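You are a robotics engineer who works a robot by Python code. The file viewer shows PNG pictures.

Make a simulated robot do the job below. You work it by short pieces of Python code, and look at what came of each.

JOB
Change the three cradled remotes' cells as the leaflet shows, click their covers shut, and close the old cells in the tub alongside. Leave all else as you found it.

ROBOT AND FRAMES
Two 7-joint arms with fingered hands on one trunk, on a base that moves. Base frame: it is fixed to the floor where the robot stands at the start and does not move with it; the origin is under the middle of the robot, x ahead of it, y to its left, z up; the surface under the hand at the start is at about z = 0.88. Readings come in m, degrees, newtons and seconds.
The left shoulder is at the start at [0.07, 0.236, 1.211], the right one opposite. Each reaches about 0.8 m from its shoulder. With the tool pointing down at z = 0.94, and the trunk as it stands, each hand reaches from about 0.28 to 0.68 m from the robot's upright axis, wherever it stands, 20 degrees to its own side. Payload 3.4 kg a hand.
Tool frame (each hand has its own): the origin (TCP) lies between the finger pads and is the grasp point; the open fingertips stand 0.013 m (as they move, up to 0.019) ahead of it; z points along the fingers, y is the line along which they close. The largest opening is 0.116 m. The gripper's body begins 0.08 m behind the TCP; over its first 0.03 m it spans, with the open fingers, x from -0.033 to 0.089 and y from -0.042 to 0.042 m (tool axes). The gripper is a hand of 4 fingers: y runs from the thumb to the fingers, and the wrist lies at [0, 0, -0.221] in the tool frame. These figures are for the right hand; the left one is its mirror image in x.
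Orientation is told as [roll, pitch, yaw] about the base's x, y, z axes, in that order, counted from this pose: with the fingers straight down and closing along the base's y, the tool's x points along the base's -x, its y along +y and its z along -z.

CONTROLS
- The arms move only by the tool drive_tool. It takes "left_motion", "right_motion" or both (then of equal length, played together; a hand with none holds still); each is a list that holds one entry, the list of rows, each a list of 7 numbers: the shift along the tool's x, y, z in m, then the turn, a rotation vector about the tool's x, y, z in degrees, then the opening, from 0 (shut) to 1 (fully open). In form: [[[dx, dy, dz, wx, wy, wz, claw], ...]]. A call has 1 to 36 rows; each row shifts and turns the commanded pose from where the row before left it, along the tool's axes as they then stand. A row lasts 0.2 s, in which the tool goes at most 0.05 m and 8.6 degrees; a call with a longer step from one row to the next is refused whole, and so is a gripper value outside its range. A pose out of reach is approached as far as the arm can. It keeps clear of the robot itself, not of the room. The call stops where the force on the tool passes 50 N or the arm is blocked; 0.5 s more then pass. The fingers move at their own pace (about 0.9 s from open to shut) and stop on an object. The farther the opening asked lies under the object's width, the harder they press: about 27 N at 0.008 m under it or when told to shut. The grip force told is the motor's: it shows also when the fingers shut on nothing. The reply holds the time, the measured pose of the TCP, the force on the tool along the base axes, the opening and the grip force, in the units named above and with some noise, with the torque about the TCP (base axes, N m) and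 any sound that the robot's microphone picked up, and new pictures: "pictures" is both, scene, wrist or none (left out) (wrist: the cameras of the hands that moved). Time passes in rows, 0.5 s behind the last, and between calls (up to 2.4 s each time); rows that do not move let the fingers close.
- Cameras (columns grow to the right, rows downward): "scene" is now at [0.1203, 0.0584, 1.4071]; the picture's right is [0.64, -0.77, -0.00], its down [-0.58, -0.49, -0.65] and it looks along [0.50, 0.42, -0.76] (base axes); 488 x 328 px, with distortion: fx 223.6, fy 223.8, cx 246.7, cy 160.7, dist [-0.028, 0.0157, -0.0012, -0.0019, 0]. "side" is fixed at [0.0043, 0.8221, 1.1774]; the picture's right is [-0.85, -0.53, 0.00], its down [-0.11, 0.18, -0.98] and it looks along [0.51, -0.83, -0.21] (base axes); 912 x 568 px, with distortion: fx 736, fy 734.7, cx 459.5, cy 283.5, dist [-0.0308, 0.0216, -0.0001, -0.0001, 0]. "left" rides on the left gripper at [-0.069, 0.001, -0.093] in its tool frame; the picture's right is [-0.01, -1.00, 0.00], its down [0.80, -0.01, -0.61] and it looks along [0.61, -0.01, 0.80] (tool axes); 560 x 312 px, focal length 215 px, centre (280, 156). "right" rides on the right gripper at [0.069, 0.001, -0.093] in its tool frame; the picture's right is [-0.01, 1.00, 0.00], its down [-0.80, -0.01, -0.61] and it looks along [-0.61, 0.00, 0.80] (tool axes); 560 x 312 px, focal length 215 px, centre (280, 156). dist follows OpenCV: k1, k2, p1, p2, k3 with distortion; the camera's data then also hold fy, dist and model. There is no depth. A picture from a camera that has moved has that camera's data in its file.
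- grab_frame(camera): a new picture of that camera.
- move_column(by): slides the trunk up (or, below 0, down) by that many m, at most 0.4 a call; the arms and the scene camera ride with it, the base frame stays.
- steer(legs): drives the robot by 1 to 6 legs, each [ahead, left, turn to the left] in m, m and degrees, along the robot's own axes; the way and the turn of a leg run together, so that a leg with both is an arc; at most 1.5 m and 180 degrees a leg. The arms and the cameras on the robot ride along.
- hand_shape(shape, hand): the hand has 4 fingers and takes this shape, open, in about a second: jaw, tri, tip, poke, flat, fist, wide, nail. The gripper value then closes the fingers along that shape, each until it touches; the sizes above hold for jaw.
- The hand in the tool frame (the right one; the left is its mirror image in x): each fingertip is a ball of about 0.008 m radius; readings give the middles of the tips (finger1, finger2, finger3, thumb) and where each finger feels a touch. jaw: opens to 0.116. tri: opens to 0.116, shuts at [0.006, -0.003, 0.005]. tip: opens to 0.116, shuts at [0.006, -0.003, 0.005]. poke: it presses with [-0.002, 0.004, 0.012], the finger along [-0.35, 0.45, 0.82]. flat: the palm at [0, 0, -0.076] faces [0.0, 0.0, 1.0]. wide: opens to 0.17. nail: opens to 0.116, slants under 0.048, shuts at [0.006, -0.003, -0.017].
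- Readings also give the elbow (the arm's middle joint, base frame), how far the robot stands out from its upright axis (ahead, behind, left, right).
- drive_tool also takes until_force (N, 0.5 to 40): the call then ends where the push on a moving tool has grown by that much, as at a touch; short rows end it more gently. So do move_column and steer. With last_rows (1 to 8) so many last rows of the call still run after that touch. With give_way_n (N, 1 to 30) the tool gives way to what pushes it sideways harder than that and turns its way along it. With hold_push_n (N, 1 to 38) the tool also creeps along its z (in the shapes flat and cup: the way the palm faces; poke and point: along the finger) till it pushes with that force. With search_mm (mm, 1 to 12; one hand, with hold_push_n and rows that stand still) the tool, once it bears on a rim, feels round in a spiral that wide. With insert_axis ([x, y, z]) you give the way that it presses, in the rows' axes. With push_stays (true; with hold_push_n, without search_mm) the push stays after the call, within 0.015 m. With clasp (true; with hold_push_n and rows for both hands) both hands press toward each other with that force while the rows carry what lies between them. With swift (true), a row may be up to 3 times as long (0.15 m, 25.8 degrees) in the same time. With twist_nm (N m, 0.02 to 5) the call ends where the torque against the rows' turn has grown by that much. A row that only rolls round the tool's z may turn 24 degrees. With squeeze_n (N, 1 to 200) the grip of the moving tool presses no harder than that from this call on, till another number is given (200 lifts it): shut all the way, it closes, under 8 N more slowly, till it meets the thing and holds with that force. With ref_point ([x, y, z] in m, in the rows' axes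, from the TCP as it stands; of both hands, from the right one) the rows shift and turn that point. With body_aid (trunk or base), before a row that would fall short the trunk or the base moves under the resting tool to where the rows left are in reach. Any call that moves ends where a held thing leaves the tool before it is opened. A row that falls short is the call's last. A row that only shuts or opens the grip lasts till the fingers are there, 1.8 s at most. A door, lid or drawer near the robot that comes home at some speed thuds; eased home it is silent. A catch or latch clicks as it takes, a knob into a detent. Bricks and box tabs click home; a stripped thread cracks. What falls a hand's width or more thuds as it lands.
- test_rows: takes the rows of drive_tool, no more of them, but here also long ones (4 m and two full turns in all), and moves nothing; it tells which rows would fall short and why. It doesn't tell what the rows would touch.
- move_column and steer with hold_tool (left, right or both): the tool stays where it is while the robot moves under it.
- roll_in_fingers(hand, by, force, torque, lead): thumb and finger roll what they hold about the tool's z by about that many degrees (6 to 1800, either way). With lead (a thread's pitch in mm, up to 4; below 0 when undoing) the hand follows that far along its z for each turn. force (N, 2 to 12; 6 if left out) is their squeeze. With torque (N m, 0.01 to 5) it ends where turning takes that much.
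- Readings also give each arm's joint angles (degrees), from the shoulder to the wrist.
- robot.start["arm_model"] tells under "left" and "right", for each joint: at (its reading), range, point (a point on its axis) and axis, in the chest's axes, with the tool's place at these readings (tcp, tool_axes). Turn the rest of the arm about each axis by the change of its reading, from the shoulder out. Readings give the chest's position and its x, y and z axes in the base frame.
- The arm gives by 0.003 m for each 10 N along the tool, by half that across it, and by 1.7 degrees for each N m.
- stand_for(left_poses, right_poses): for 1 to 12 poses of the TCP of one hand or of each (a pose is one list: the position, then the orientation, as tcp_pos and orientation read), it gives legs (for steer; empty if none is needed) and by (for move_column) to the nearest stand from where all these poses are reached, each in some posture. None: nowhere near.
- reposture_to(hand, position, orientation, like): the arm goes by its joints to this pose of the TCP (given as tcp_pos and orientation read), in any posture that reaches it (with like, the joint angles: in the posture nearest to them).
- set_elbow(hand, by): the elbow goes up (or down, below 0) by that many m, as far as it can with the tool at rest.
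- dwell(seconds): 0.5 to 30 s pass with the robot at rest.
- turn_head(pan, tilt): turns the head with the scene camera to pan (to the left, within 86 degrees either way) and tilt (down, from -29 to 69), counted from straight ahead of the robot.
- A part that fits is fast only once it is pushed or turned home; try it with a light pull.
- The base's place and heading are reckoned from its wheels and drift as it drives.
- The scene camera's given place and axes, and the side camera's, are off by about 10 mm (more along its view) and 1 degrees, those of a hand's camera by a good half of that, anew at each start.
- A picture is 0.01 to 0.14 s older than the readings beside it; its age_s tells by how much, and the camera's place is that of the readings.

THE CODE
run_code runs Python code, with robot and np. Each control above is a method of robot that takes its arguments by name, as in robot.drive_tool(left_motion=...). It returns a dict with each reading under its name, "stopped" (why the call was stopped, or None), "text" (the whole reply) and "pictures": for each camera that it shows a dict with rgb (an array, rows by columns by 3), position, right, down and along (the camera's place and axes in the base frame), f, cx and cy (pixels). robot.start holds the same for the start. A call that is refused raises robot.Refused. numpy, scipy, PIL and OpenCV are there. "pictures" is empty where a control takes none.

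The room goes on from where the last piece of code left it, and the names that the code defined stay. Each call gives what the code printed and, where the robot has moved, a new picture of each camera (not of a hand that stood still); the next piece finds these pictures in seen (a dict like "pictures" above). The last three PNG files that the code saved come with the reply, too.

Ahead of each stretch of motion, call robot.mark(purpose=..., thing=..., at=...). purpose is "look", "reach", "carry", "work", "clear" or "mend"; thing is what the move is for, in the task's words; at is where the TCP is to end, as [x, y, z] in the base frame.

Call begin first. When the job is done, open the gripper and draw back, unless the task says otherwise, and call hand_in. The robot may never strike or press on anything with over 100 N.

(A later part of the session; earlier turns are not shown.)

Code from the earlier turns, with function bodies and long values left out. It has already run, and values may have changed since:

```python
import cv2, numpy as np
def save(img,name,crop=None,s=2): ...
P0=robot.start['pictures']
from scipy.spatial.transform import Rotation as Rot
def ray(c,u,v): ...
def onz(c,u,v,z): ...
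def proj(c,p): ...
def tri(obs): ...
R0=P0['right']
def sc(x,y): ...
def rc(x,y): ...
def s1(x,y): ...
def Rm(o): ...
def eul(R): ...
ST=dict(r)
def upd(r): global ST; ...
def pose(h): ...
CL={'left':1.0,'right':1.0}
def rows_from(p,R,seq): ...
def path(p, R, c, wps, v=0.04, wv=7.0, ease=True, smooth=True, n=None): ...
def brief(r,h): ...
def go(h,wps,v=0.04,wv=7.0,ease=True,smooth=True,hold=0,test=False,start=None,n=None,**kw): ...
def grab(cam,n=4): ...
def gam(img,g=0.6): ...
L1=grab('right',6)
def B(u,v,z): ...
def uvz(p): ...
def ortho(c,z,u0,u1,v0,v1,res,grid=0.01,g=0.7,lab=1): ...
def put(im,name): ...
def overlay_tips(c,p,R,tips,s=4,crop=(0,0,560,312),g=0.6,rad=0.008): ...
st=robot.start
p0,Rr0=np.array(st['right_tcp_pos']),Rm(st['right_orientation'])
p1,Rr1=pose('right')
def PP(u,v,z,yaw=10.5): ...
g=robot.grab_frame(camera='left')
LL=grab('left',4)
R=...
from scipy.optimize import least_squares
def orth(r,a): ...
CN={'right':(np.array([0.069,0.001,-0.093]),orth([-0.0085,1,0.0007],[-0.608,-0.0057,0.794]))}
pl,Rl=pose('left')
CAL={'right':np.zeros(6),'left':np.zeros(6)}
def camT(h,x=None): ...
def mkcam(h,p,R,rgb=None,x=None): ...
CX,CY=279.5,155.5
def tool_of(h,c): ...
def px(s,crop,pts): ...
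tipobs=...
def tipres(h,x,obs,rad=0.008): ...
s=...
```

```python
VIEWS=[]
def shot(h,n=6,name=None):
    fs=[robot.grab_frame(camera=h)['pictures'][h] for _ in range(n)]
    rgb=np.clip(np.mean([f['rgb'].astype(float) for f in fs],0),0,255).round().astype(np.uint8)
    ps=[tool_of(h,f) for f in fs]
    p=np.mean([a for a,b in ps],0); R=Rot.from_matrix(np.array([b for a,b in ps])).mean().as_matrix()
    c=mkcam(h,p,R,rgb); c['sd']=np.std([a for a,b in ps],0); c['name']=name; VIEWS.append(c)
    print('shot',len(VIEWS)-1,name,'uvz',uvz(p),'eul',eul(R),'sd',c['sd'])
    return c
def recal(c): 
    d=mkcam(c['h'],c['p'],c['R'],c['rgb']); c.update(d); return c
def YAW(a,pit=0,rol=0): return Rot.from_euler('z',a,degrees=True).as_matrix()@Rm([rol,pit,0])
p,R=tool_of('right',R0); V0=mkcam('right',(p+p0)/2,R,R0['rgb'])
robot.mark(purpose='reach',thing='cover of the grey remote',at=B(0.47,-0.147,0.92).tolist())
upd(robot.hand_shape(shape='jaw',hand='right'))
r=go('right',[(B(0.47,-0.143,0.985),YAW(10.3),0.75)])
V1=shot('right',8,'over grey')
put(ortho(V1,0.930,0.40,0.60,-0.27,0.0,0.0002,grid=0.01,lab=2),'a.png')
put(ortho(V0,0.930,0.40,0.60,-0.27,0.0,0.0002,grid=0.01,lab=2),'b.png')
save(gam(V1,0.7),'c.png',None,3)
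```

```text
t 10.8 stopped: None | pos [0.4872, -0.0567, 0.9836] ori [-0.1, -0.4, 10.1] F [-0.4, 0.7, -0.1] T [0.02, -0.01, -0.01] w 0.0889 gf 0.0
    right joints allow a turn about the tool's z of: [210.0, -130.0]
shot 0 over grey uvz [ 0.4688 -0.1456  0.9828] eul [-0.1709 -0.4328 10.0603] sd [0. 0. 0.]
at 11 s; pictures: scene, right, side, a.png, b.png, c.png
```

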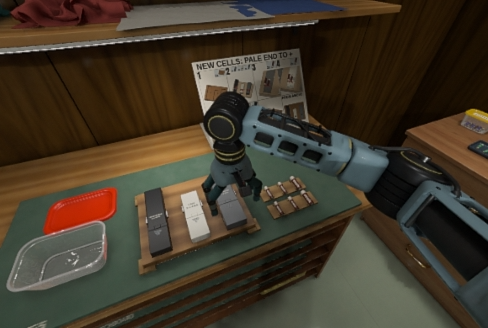

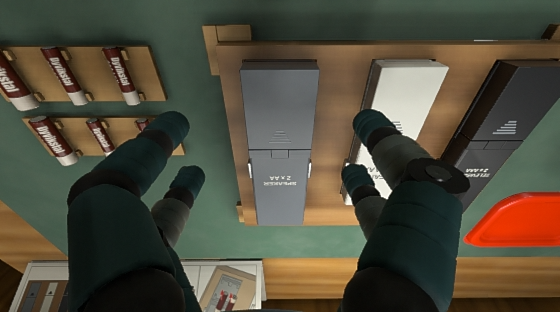

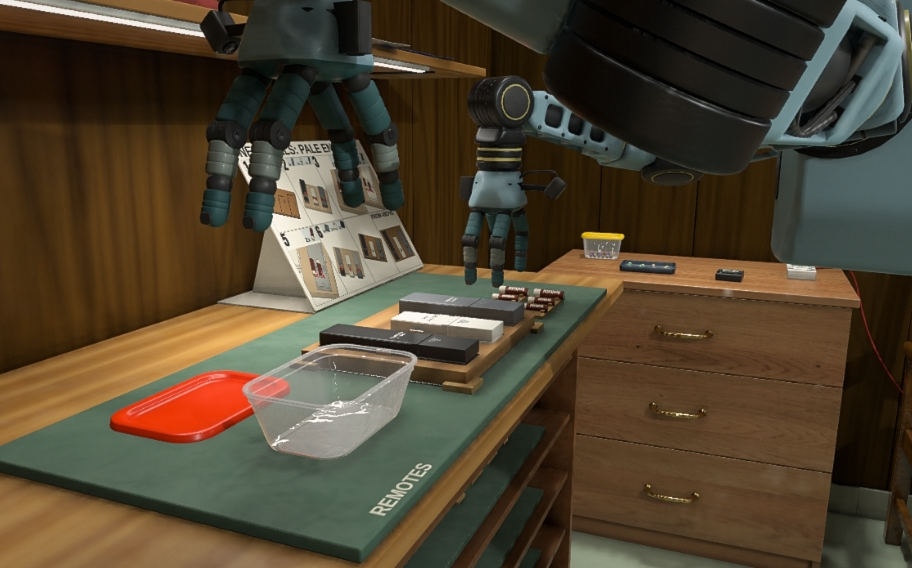

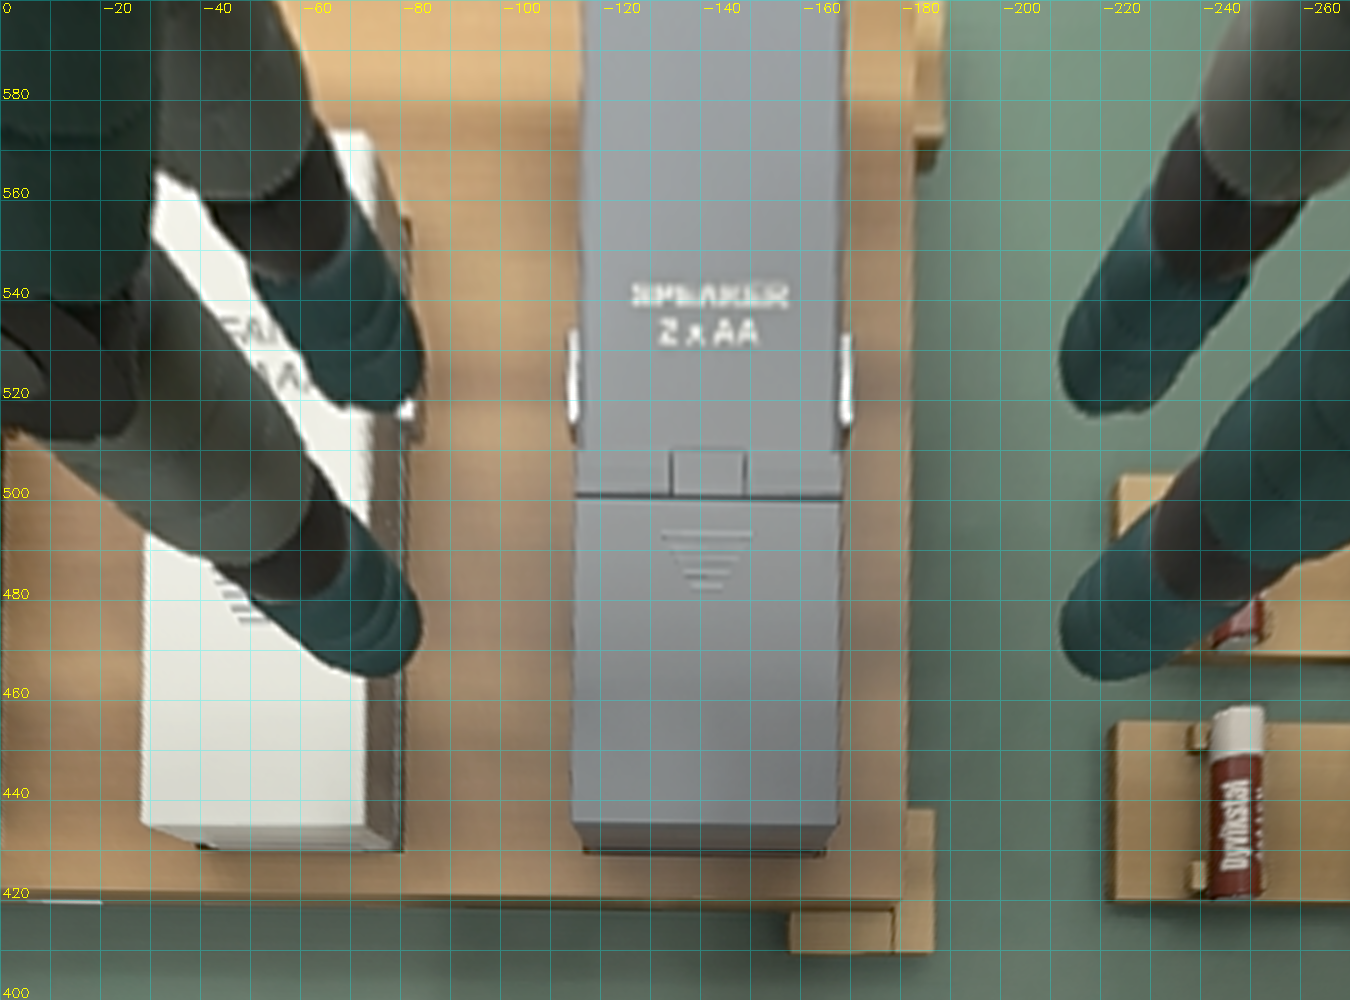

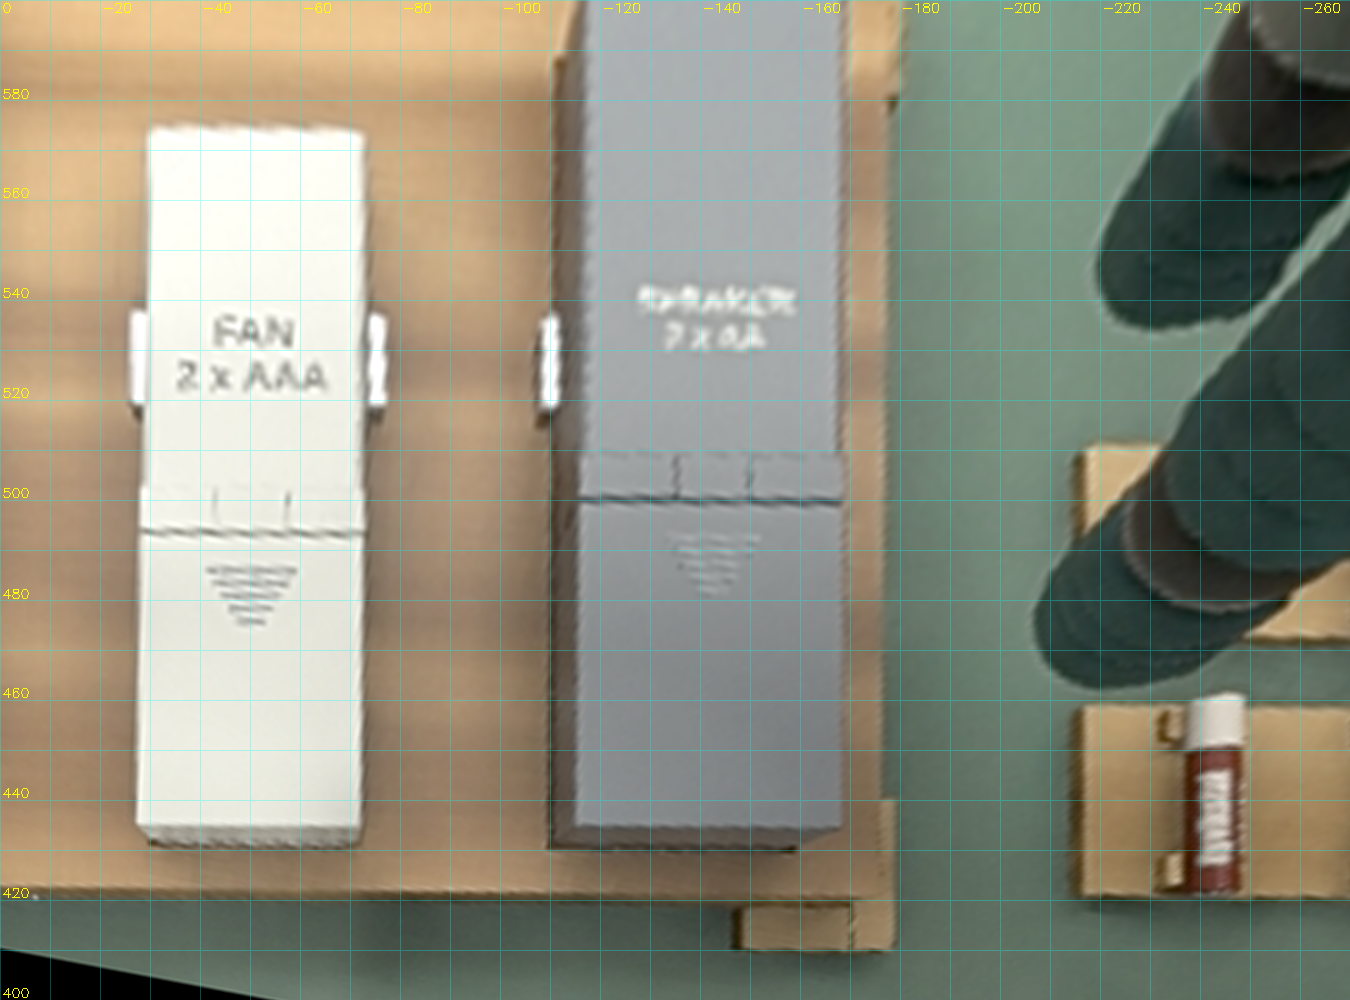

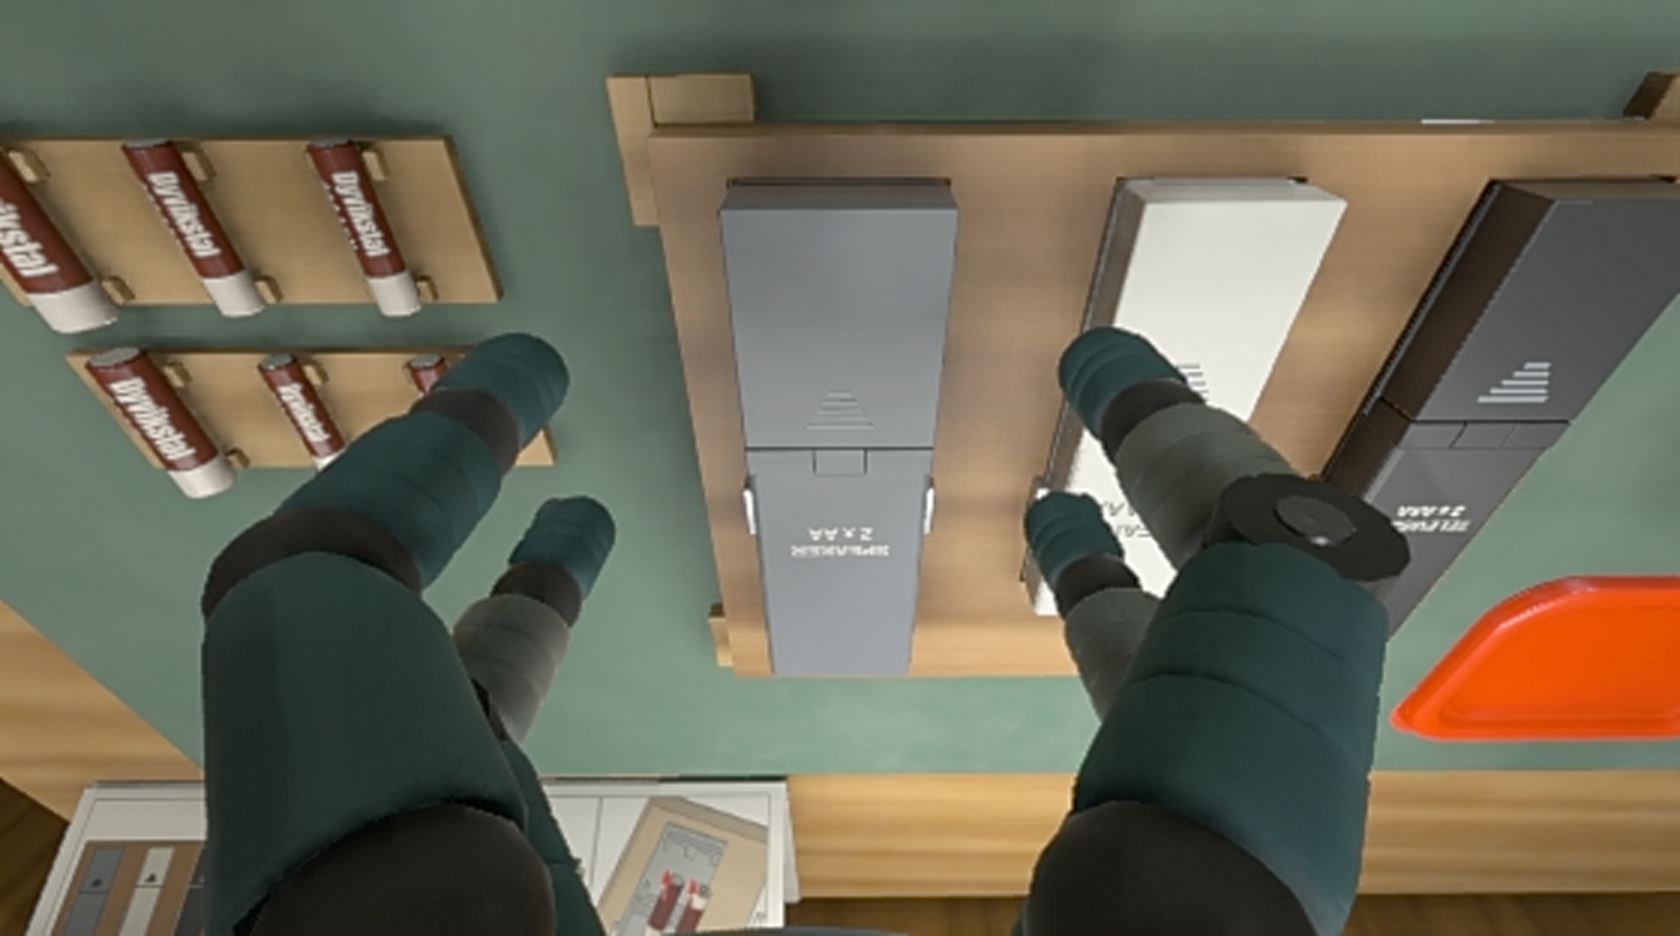

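```python
print(r['pictures']['right']['position'], robot.grab_frame(camera='right')['pictures']['right']['position'], seen['right']['position'])
def t3(c,x,y,s=3): return (c,x/s-0.5,y/s-0.5)
F={'grey nl':((703,190),(958,208)),'grey nr':((535,220),(720,210)),'grey sl':((755,378),(934,449)),'grey sr':((616,401),(746,447)),'grey fl':((812,581),(908,675)),'grey fr':((705,593),(773,674)),
'white nl':((995,128),(1346,202)),'white nr':((842,157),(1143,201)),'black nr':((1162,93),(1556,199)),'black sr':((1143,294),(1413,421)),'black sl':((1283,273),(1571,423)),
'board nr':((493,178),(649,138)),'block':((461,143),(606,77)),'tray1 nl':((361,209),(443,138)),'tray1 fl':((431,319),(496,301)),'tray2 fl':((505,446),(551,464))}
for k,(a,b) in F.items():
    p,e=tri([t3(V0,*a),t3(V1,*b)]); print(k,uvz(p),e)
put(ortho(V1,0.891,0.42,0.58,-0.43,-0.2,0.0002,grid=0.01,lab=2),'a.png')
put(ortho(V0,0.891,0.42,0.58,-0.43,-0.2,0.0002,grid=0.01,lab=2),'b.png')
```

```text
Traceback (most recent call last):
  File "code12", line 2, in <module>
    print(r['pictures']['right']['position'], robot.grab_frame(camera='right')['pictures']['right']['position'], seen['right']['position'])
          ~~~~~~~~~~~~~^^^^^^^^^
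KeyError: 'right'
at 11 s; pictures: none, as the robot has not moved
```

```python
print(robot.grab_frame(camera='right')['pictures']['right']['position'], seen['right']['position'])
def t3(c,x,y,s=3): return (c,x/s-0.5,y/s-0.5)
F={'grey nl':((703,190),(958,208)),'grey nr':((535,220),(720,210)),'grey sl':((755,378),(934,449)),'grey sr':((616,401),(746,447)),'grey fl':((812,581),(908,675)),'grey fr':((705,593),(773,674)),
'white nl':((995,128),(1346,202)),'white nr':((842,157),(1143,201)),'black nr':((1162,93),(1556,199)),'black sr':((1143,294),(1413,421)),'black sl':((1283,273),(1571,423)),
'board nr':((493,178),(649,138)),'block':((461,143),(606,77)),'tray1 nl':((361,209),(443,138)),'tray1 fl':((431,319),(496,301)),'tray2 fl':((505,446),(551,464))}
for k,(a,b) in F.items():
    p,e=tri([t3(V0,*a),t3(V1,*b)]); print(k,uvz(p),e)
put(ortho(V1,0.891,0.42,0.58,-0.43,-0.2,0.0002,grid=0.01,lab=2),'a.png')
put(ortho(V0,0.891,0.42,0.58,-0.43,-0.2,0.0002,grid=0.01,lab=2),'b.png')
```

```text
[ 0.4186 -0.0687  1.0753] [ 0.4186 -0.0687  1.0753]
grey nl [ 0.4357 -0.1142  0.9291] [0.0, 0.0]
grey nr [ 0.4344 -0.1669  0.9309] [0.0005, 0.0005]
grey sl [ 0.4989 -0.1151  0.9326] [0.0004, 0.0004]
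grey sr [ 0.4993 -0.1679  0.9304] [0.0001, 0.0001]
grey fl [ 0.603  -0.1172  0.9331] [0.0002, 0.0002]
grey fr [ 0.6035 -0.1679  0.9313] [0.0006, 0.0006]
white nl [ 0.4357 -0.0271  0.928 ] [0.0002, 0.0002]
white nr [ 0.4355 -0.0717  0.9257] [0.0002, 0.0002]
black nr [0.4355 0.0188 0.9289] [0.0002, 0.0002]
black sr [0.4954 0.0195 0.9275] [0.0002, 0.0002]
black sl [0.4964 0.0638 0.928 ] [0.0002, 0.0002]
board nr [ 0.4241 -0.1863  0.9065] [0.0005, 0.0005]
block [ 0.413  -0.1976  0.8943] [0.0001, 0.0001]
tray1 nl [ 0.4251 -0.2398  0.8995] [0.0, 0.0]
tray1 fl [ 0.469  -0.2429  0.895 ] [0.0009, 0.0009]
tray2 fl [ 0.5305 -0.2442  0.8947] [0.0004, 0.0004]
at 11 s; pictures: a.png, b.png
```

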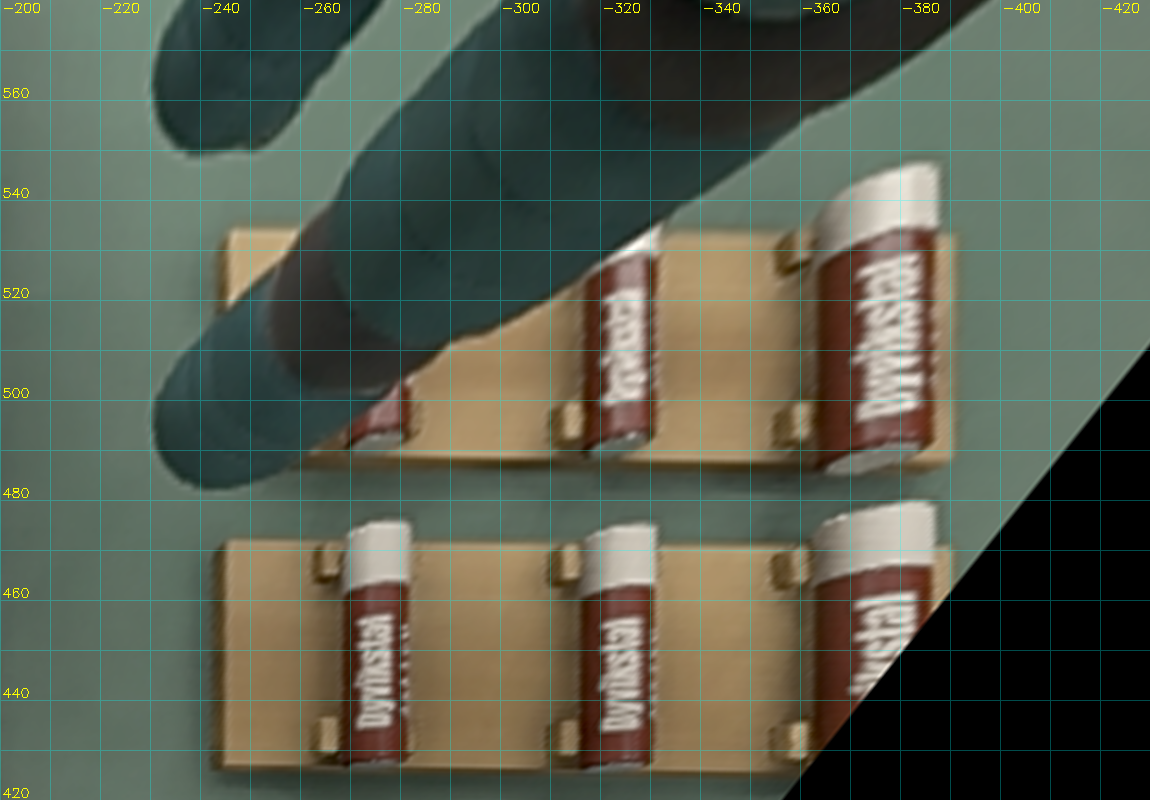

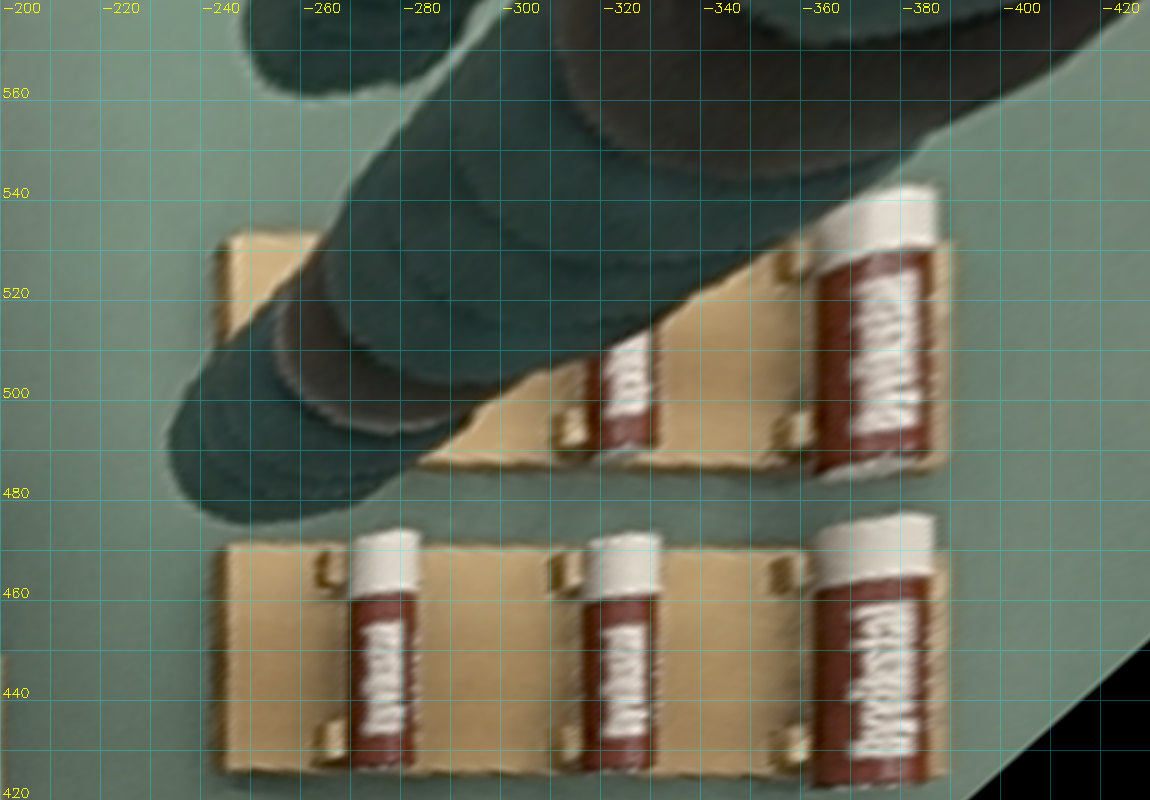

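```python
TH=np.radians(9.9); U=np.array([np.cos(TH),np.sin(TH),0]); V=np.array([-np.sin(TH),np.cos(TH),0])
for i in range(3):
    r=upd(robot.dwell(seconds=0.5)); c=robot.grab_frame(camera='right')['pictures']['right']; p,R=tool_of('right',c)
    print(uvz(r['right_tcp_pos']),r['right_orientation'],uvz(p),eul(R),r['right_force'],r['chest position'])
```

```text
[ 0.4701 -0.1394  0.984 ] [-0.1, -0.4, 10.1] [ 0.4703 -0.1405  0.9833] [-0.1714 -0.4328 10.0609] [-0.4, 0.5, 1.0] [0.0024, 0.0022, 1.212]
[ 0.4702 -0.1394  0.9841] [-0.1, -0.4, 10.1] [ 0.4703 -0.1405  0.9833] [-0.1705 -0.438  10.0673] [-0.8, -0.4, -0.2] [0.0024, 0.0022, 1.212]
[ 0.4701 -0.1394  0.9841] [-0.1, -0.4, 10.1] [ 0.4703 -0.1405  0.9833] [-0.1705 -0.438  10.0673] [-0.2, 1.1, 0.1] [0.0024, 0.0022, 1.212]
at 12 s; pictures: scene, side
```

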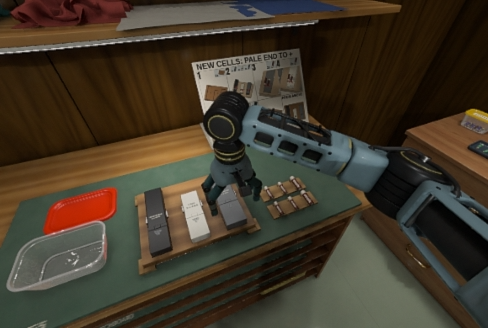

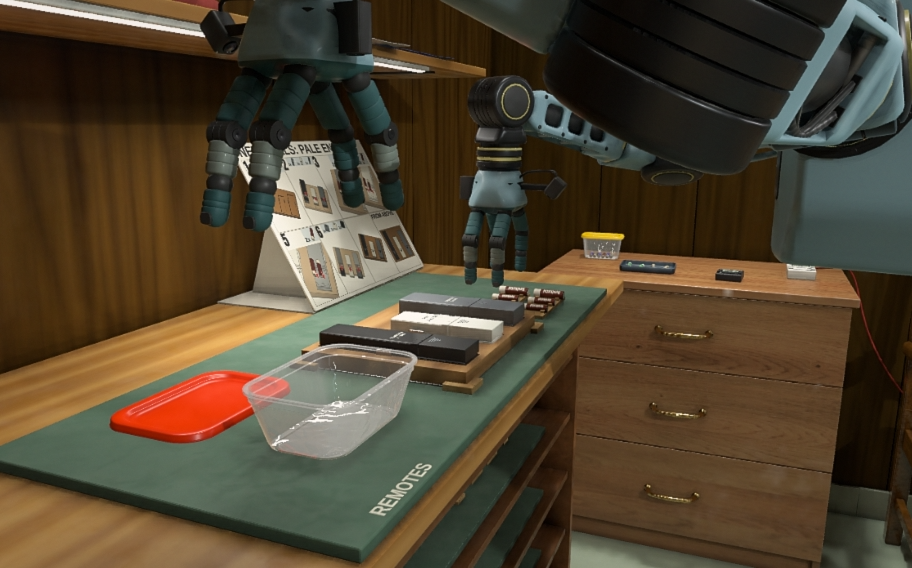

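```python
for k,(a,b) in F.items():
    z=0.931 if 'grey' in k else 0.927
    if k[:4] in('grey','whit','blac'): print(k,uvz(onz(*t3(V0,*a),z)),uvz(onz(*t3(V1,*b),z)))
def pose(h):
    c=robot.grab_frame(camera=h)['pictures'][h]; return tool_of(h,c)
def brief(r,h):
    p,R=pose(h)
    print('t',r.get('time'),'stopped:',r['stopped'],'| uvz',uvz(p),'eul',eul(R).round(2),'| read',uvz(r[h+'_tcp_pos']),'F',uvz(r[h+'_force']).round(1),'T',uvz(r[h+'_torque']).round(2),'w',r[h+'_grip_width'],'gf',r[h+'_grasp_force'])
    known=('time','left_','right_','trunk travel','robot x','stands out','chest','head pan')
    for l in r['text'].split('\n'):
        if not l.startswith(known) or (l.startswith(h) and 'touch' in l): print('   ',l)
Y0=YAW(9.9)
r=go('right',[(B(0.468,-0.136,0.955),Y0,0.62),(B(0.468,-0.136,0.9265),Y0,0.58,0.012)],v=0.02)
V2=shot('right',3,'at grey')
save(gam(V2,0.7),'a.png',None,3)
save(gam(grab('side',2),0.7),'b.png',(400,240,580,370),8)
```

```text
grey nl [ 0.4364 -0.1092  0.931 ] [ 0.4363 -0.11    0.931 ]
grey nr [ 0.4356 -0.1621  0.931 ] [ 0.4365 -0.1625  0.931 ]
grey sl [ 0.5005 -0.1101  0.931 ] [ 0.5017 -0.1097  0.931 ]
grey sr [ 0.5006 -0.1623  0.931 ] [ 0.5006 -0.1626  0.931 ]
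grey fl [ 0.6061 -0.1112  0.931 ] [ 0.6077 -0.1106  0.931 ]
grey fr [ 0.6049 -0.1611  0.931 ] [ 0.6066 -0.162   0.931 ]
white nl [ 0.436  -0.0223  0.927 ] [ 0.4365 -0.0218  0.927 ]
white nr [ 0.4357 -0.0671  0.927 ] [ 0.4361 -0.0677  0.927 ]
black nr [0.4354 0.0242 0.927 ] [0.436  0.0255 0.927 ]
black sr [0.4952 0.0249 0.927 ] [0.4957 0.0252 0.927 ]
black sl [0.496  0.0696 0.927 ] [0.4966 0.0704 0.927 ]
t 13.7 stopped: None | uvz [ 0.4704 -0.136   0.9284] eul [-0.06  0.25 10.04] | read [ 0.4684 -0.1358  0.927 ] F [-0.1 -0.1 -0.6] T [ 0.    0.   -0.01] w 0.0666 gf 0.0
    right joints allow a turn about the tool's z of: [220.0, -130.0]
shot 1 at grey uvz [ 0.4704 -0.136   0.9284] eul [-0.0574  0.2488 10.0405] sd [0. 0. 0.]
at 14 s; pictures: scene, right, side, a.png, b.png
```

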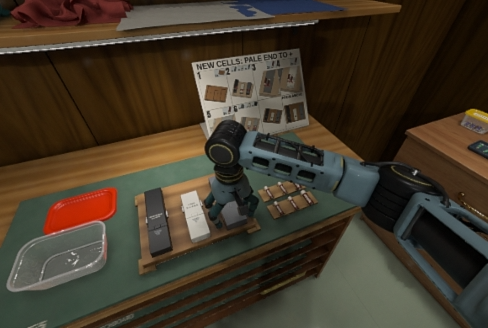

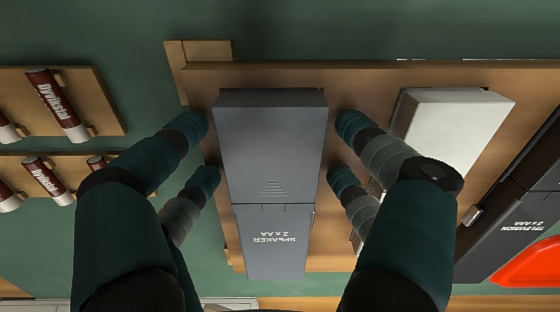

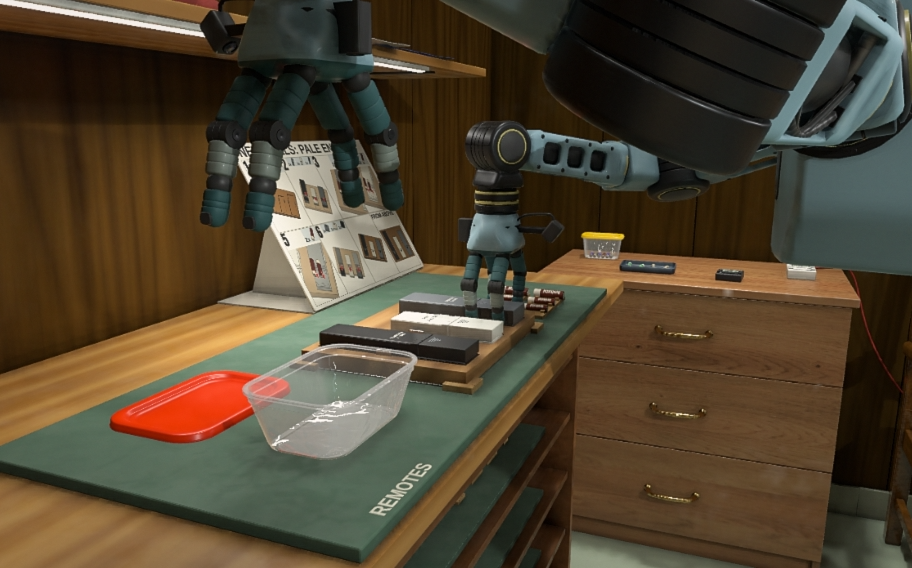

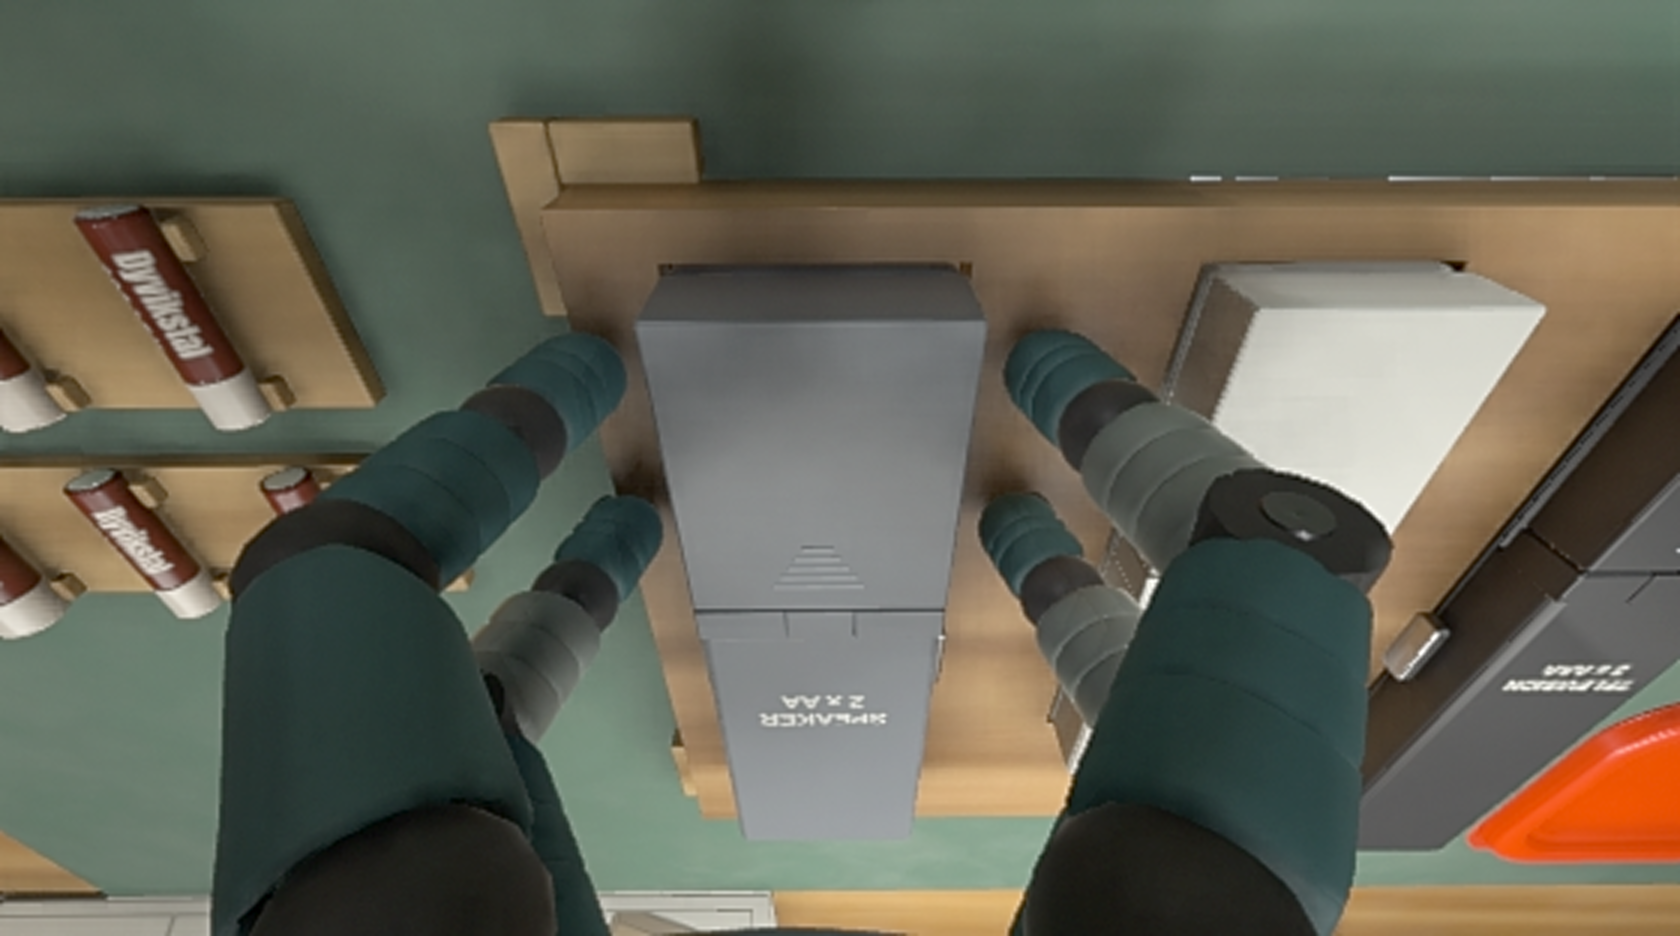

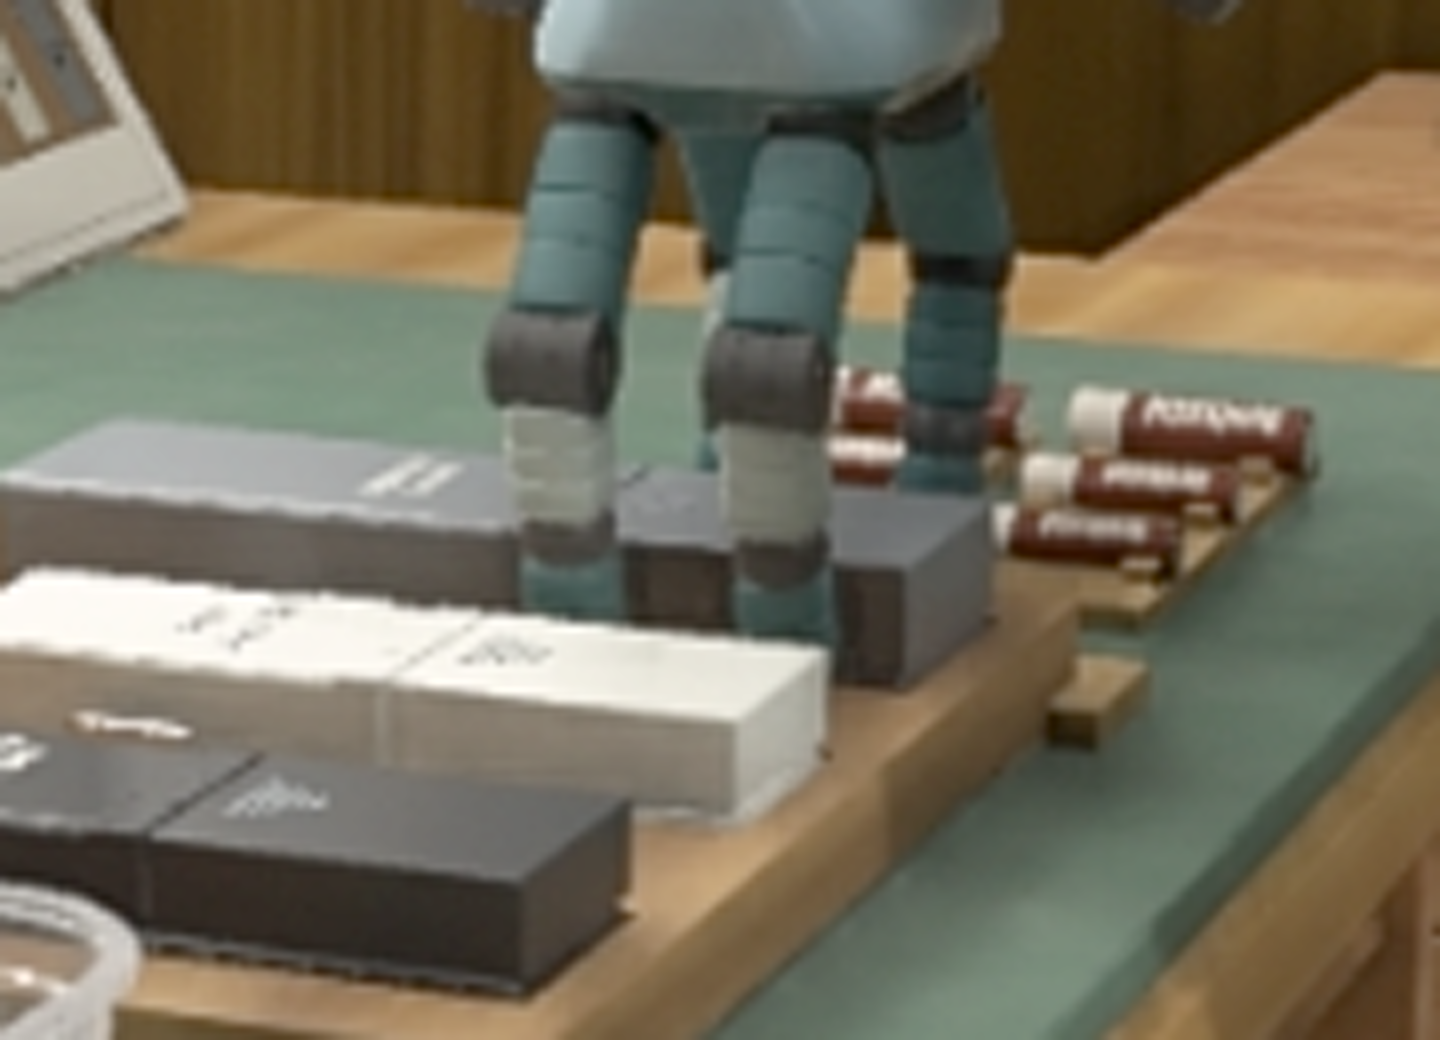

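```python
V1['read']=(np.array([0.4872,-0.0567,0.9840]),Rm([-0.1,-0.4,10.1]))
V2['read']=(np.array(ST['right_tcp_pos']),Rm(ST['right_orientation'])); print(ST['right_orientation'])
V0['read']=(p0,Rr0); V0['p'],V0['R']=tool_of('right',R0); recal(V0)
G2={'grey nl':(986,321),'grey nr':(637,321),'grey sl':(945,611),'grey sr':(695,609),'grey fl':(911,838),'grey fr':(745,838),'white nl':(1546,311),'white nr':(1258,308),'black sr':(1585,571),'board nr':(541,209),'block':(489,122),'tray1 nl':(278,200),'tray1 fl':(375,406)}
for mode in ('cam','read'):
    cs=[c if mode=='cam' else mkcam('right',*c['read']) for c in (V0,V1,V2)]
    print(mode)
    for k in G2:
        p,e=tri([t3(cs[0],*F[k][0]),t3(cs[1],*F[k][1]),t3(cs[2],*G2[k])]); print('  ',k,uvz(p),e)
```

```text
[0.0, 0.1, 10.1]
cam
   grey nl [ 0.4362 -0.1098  0.9338] [0.0007, 0.0009, 0.0011]
   grey nr [ 0.4351 -0.1611  0.9363] [0.0009, 0.0005, 0.0007]
   grey sl [ 0.498  -0.1102  0.9368] [0.0008, 0.0006, 0.0009]
   grey sr [ 0.4979 -0.1613  0.936 ] [0.0006, 0.0009, 0.0007]
   grey fl [ 0.6012 -0.111   0.936 ] [0.0003, 0.0006, 0.0004]
   grey fr [ 0.6008 -0.1606  0.9355] [0.0007, 0.0008, 0.0006]
   white nl [ 0.4356 -0.0244  0.9321] [0.0009, 0.0011, 0.0013]
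   white nr [ 0.4354 -0.0682  0.9312] [0.0009, 0.0013, 0.0013]
   black sr [0.4936 0.0222 0.9311] [0.0007, 0.001, 0.0009]
   board nr [ 0.4252 -0.1799  0.9136] [0.0013, 0.0001, 0.0011]
   block [ 0.4147 -0.1915  0.8997] [0.0005, 0.0002, 0.0006]
   tray1 nl [ 0.4275 -0.2349  0.9004] [0.0006, 0.0001, 0.0006]
   tray1 fl [ 0.4684 -0.2323  0.9044] [0.001, 0.0009, 0.0007]
read
   grey nl [ 0.4366 -0.1086  0.9301] [0.0002, 0.0002, 0.0003]
   grey nr [ 0.4362 -0.162   0.9304] [0.0004, 0.0008, 0.0006]
   grey sl [ 0.4998 -0.1091  0.9335] [0.0005, 0.0007, 0.0004]
   grey sr [ 0.5006 -0.1617  0.9316] [0.0004, 0.0004, 0.0005]
   grey fl [ 0.6034 -0.1099  0.934 ] [0.0004, 0.0008, 0.0005]
   grey fr [ 0.6036 -0.1604  0.9331] [0.0009, 0.0008, 0.0004]
   white nl [ 0.4355 -0.0224  0.9304] [0.0001, 0.0003, 0.0004]
   white nr [ 0.4355 -0.0665  0.9286] [0.0001, 0.0004, 0.0005]
   black sr [0.4936 0.0241 0.93  ] [0.0003, 0.0006, 0.0007]
   board nr [ 0.4258 -0.1813  0.9075] [0.0008, 0.0009, 0.0013]
   block [ 0.4148 -0.1927  0.8944] [0.0005, 0.0005, 0.001]
   tray1 nl [ 0.4282 -0.2386  0.8934] [0.0006, 0.0007, 0.0009]
   tray1 fl [ 0.4709 -0.2361  0.8972] [0.0011, 0.001, 0.0004]
at 14 s; pictures: none, as the robot has not moved
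```

```python
def pose(h): return np.array(ST[h+'_tcp_pos'],float),Rm(ST[h+'_orientation'])
def brief(r,h):
    p,R=pose(h)
    print('t',r.get('time'),'stopped:',r['stopped'],'| uvz',uvz(p),'ori',r[h+'_orientation'],'F',uvz(r[h+'_force']).round(1),'T',uvz(r[h+'_torque']).round(2),'w',r[h+'_grip_width'],'gf',r[h+'_grasp_force'])
    known=('time','left_','right_','trunk travel','robot x','stands out','chest','head pan','right joints allow','left joints allow')
    for l in r['text'].split('\n'):
        if not l.startswith(known) or (l.startswith(h) and 'touch' in l): print('   ',l)
def shot(h,n=4,name=None):
    fs=[robot.grab_frame(camera=h)['pictures'][h] for _ in range(n)]
    rgb=np.clip(np.mean([f['rgb'].astype(float) for f in fs],0),0,255).round().astype(np.uint8)
    p,R=pose(h)
    c=mkcam(h,p,R,rgb); c['camread']=tool_of(h,fs[-1]); c['read']=(p,R); c['name']=name; c['tips']=ST[h+'_fingertips']; VIEWS.append(c)
    return c
for c in (V0,V1,V2):
    c['camread']=(c['p'],c['R']); c['p'],c['R']=c['read']; recal(c)
def raw(h,rows,**kw):
    r=upd(robot.drive_tool(**{h+'_motion':[[[float(x) for x in q] for q in rows]]},**kw)); CL[h]=rows[-1][6]; brief(r,h); return r
def grip(h,c,n=1,**kw): return raw(h,[[0,0,0,0,0,0,c]]*n,**kw)
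def rel(h,d,n,c=None,**kw):
    p,R=pose(h); s=R.T@B(*d)/n
    return raw(h,[[*s,0,0,0,CL[h] if c is None else c]]*n,**kw)
robot.mark(purpose='work',thing='cover of the grey remote',at=B(0.40,-0.136,0.927).tolist())
r=grip('right',0.36,squeeze_n=18)
GRIP={'grey':pose('right')}
print(r['right_fingertips'])
r=rel('right',(-0.012,0,0),6,until_force=14)
V3=shot('right',3,'grey pulled')
save(gam(V3,0.7),'a.png',(140,40,420,312),4)
save(gam(grab('side',2),0.7),'b.png',(400,240,580,370),8)
```

```text
t 14.6 stopped: None | uvz [ 0.469  -0.1361  0.9269] ori [0.1, 0.1, 10.1] F [0.6 0.7 0.4] T [ 0.04 -0.06 -0.01] w 0.0472 gf 18.3
    right_touch: [[0.0193, 0.0274, 0.0053], [-0.0191, 0.0269, 0.0048], [-0.0191, -0.0277, 0.0053], [0.0187, -0.026, 0.0036]]
[[0.0191, 0.0312, 0.0054], [-0.0192, 0.0314, 0.0047], [-0.0191, -0.031, 0.0034], [0.0187, -0.0315, 0.0043]]
t 16.2 stopped: None | uvz [ 0.4585 -0.1356  0.9279] ori [0.0, 0.0, 10.1] F [0.4 0.5 0.1] T [ 0.    0.   -0.01] w 0.0472 gf 18.1
    right_touch: [[0.0191, 0.0256, 0.0048], [-0.019, 0.0271, 0.0044], [-0.0188, -0.0268, 0.004], [0.0194, -0.0256, 0.0037]]
    heard: pop
at 16 s; pictures: scene, right, side, a.png, b.png
```

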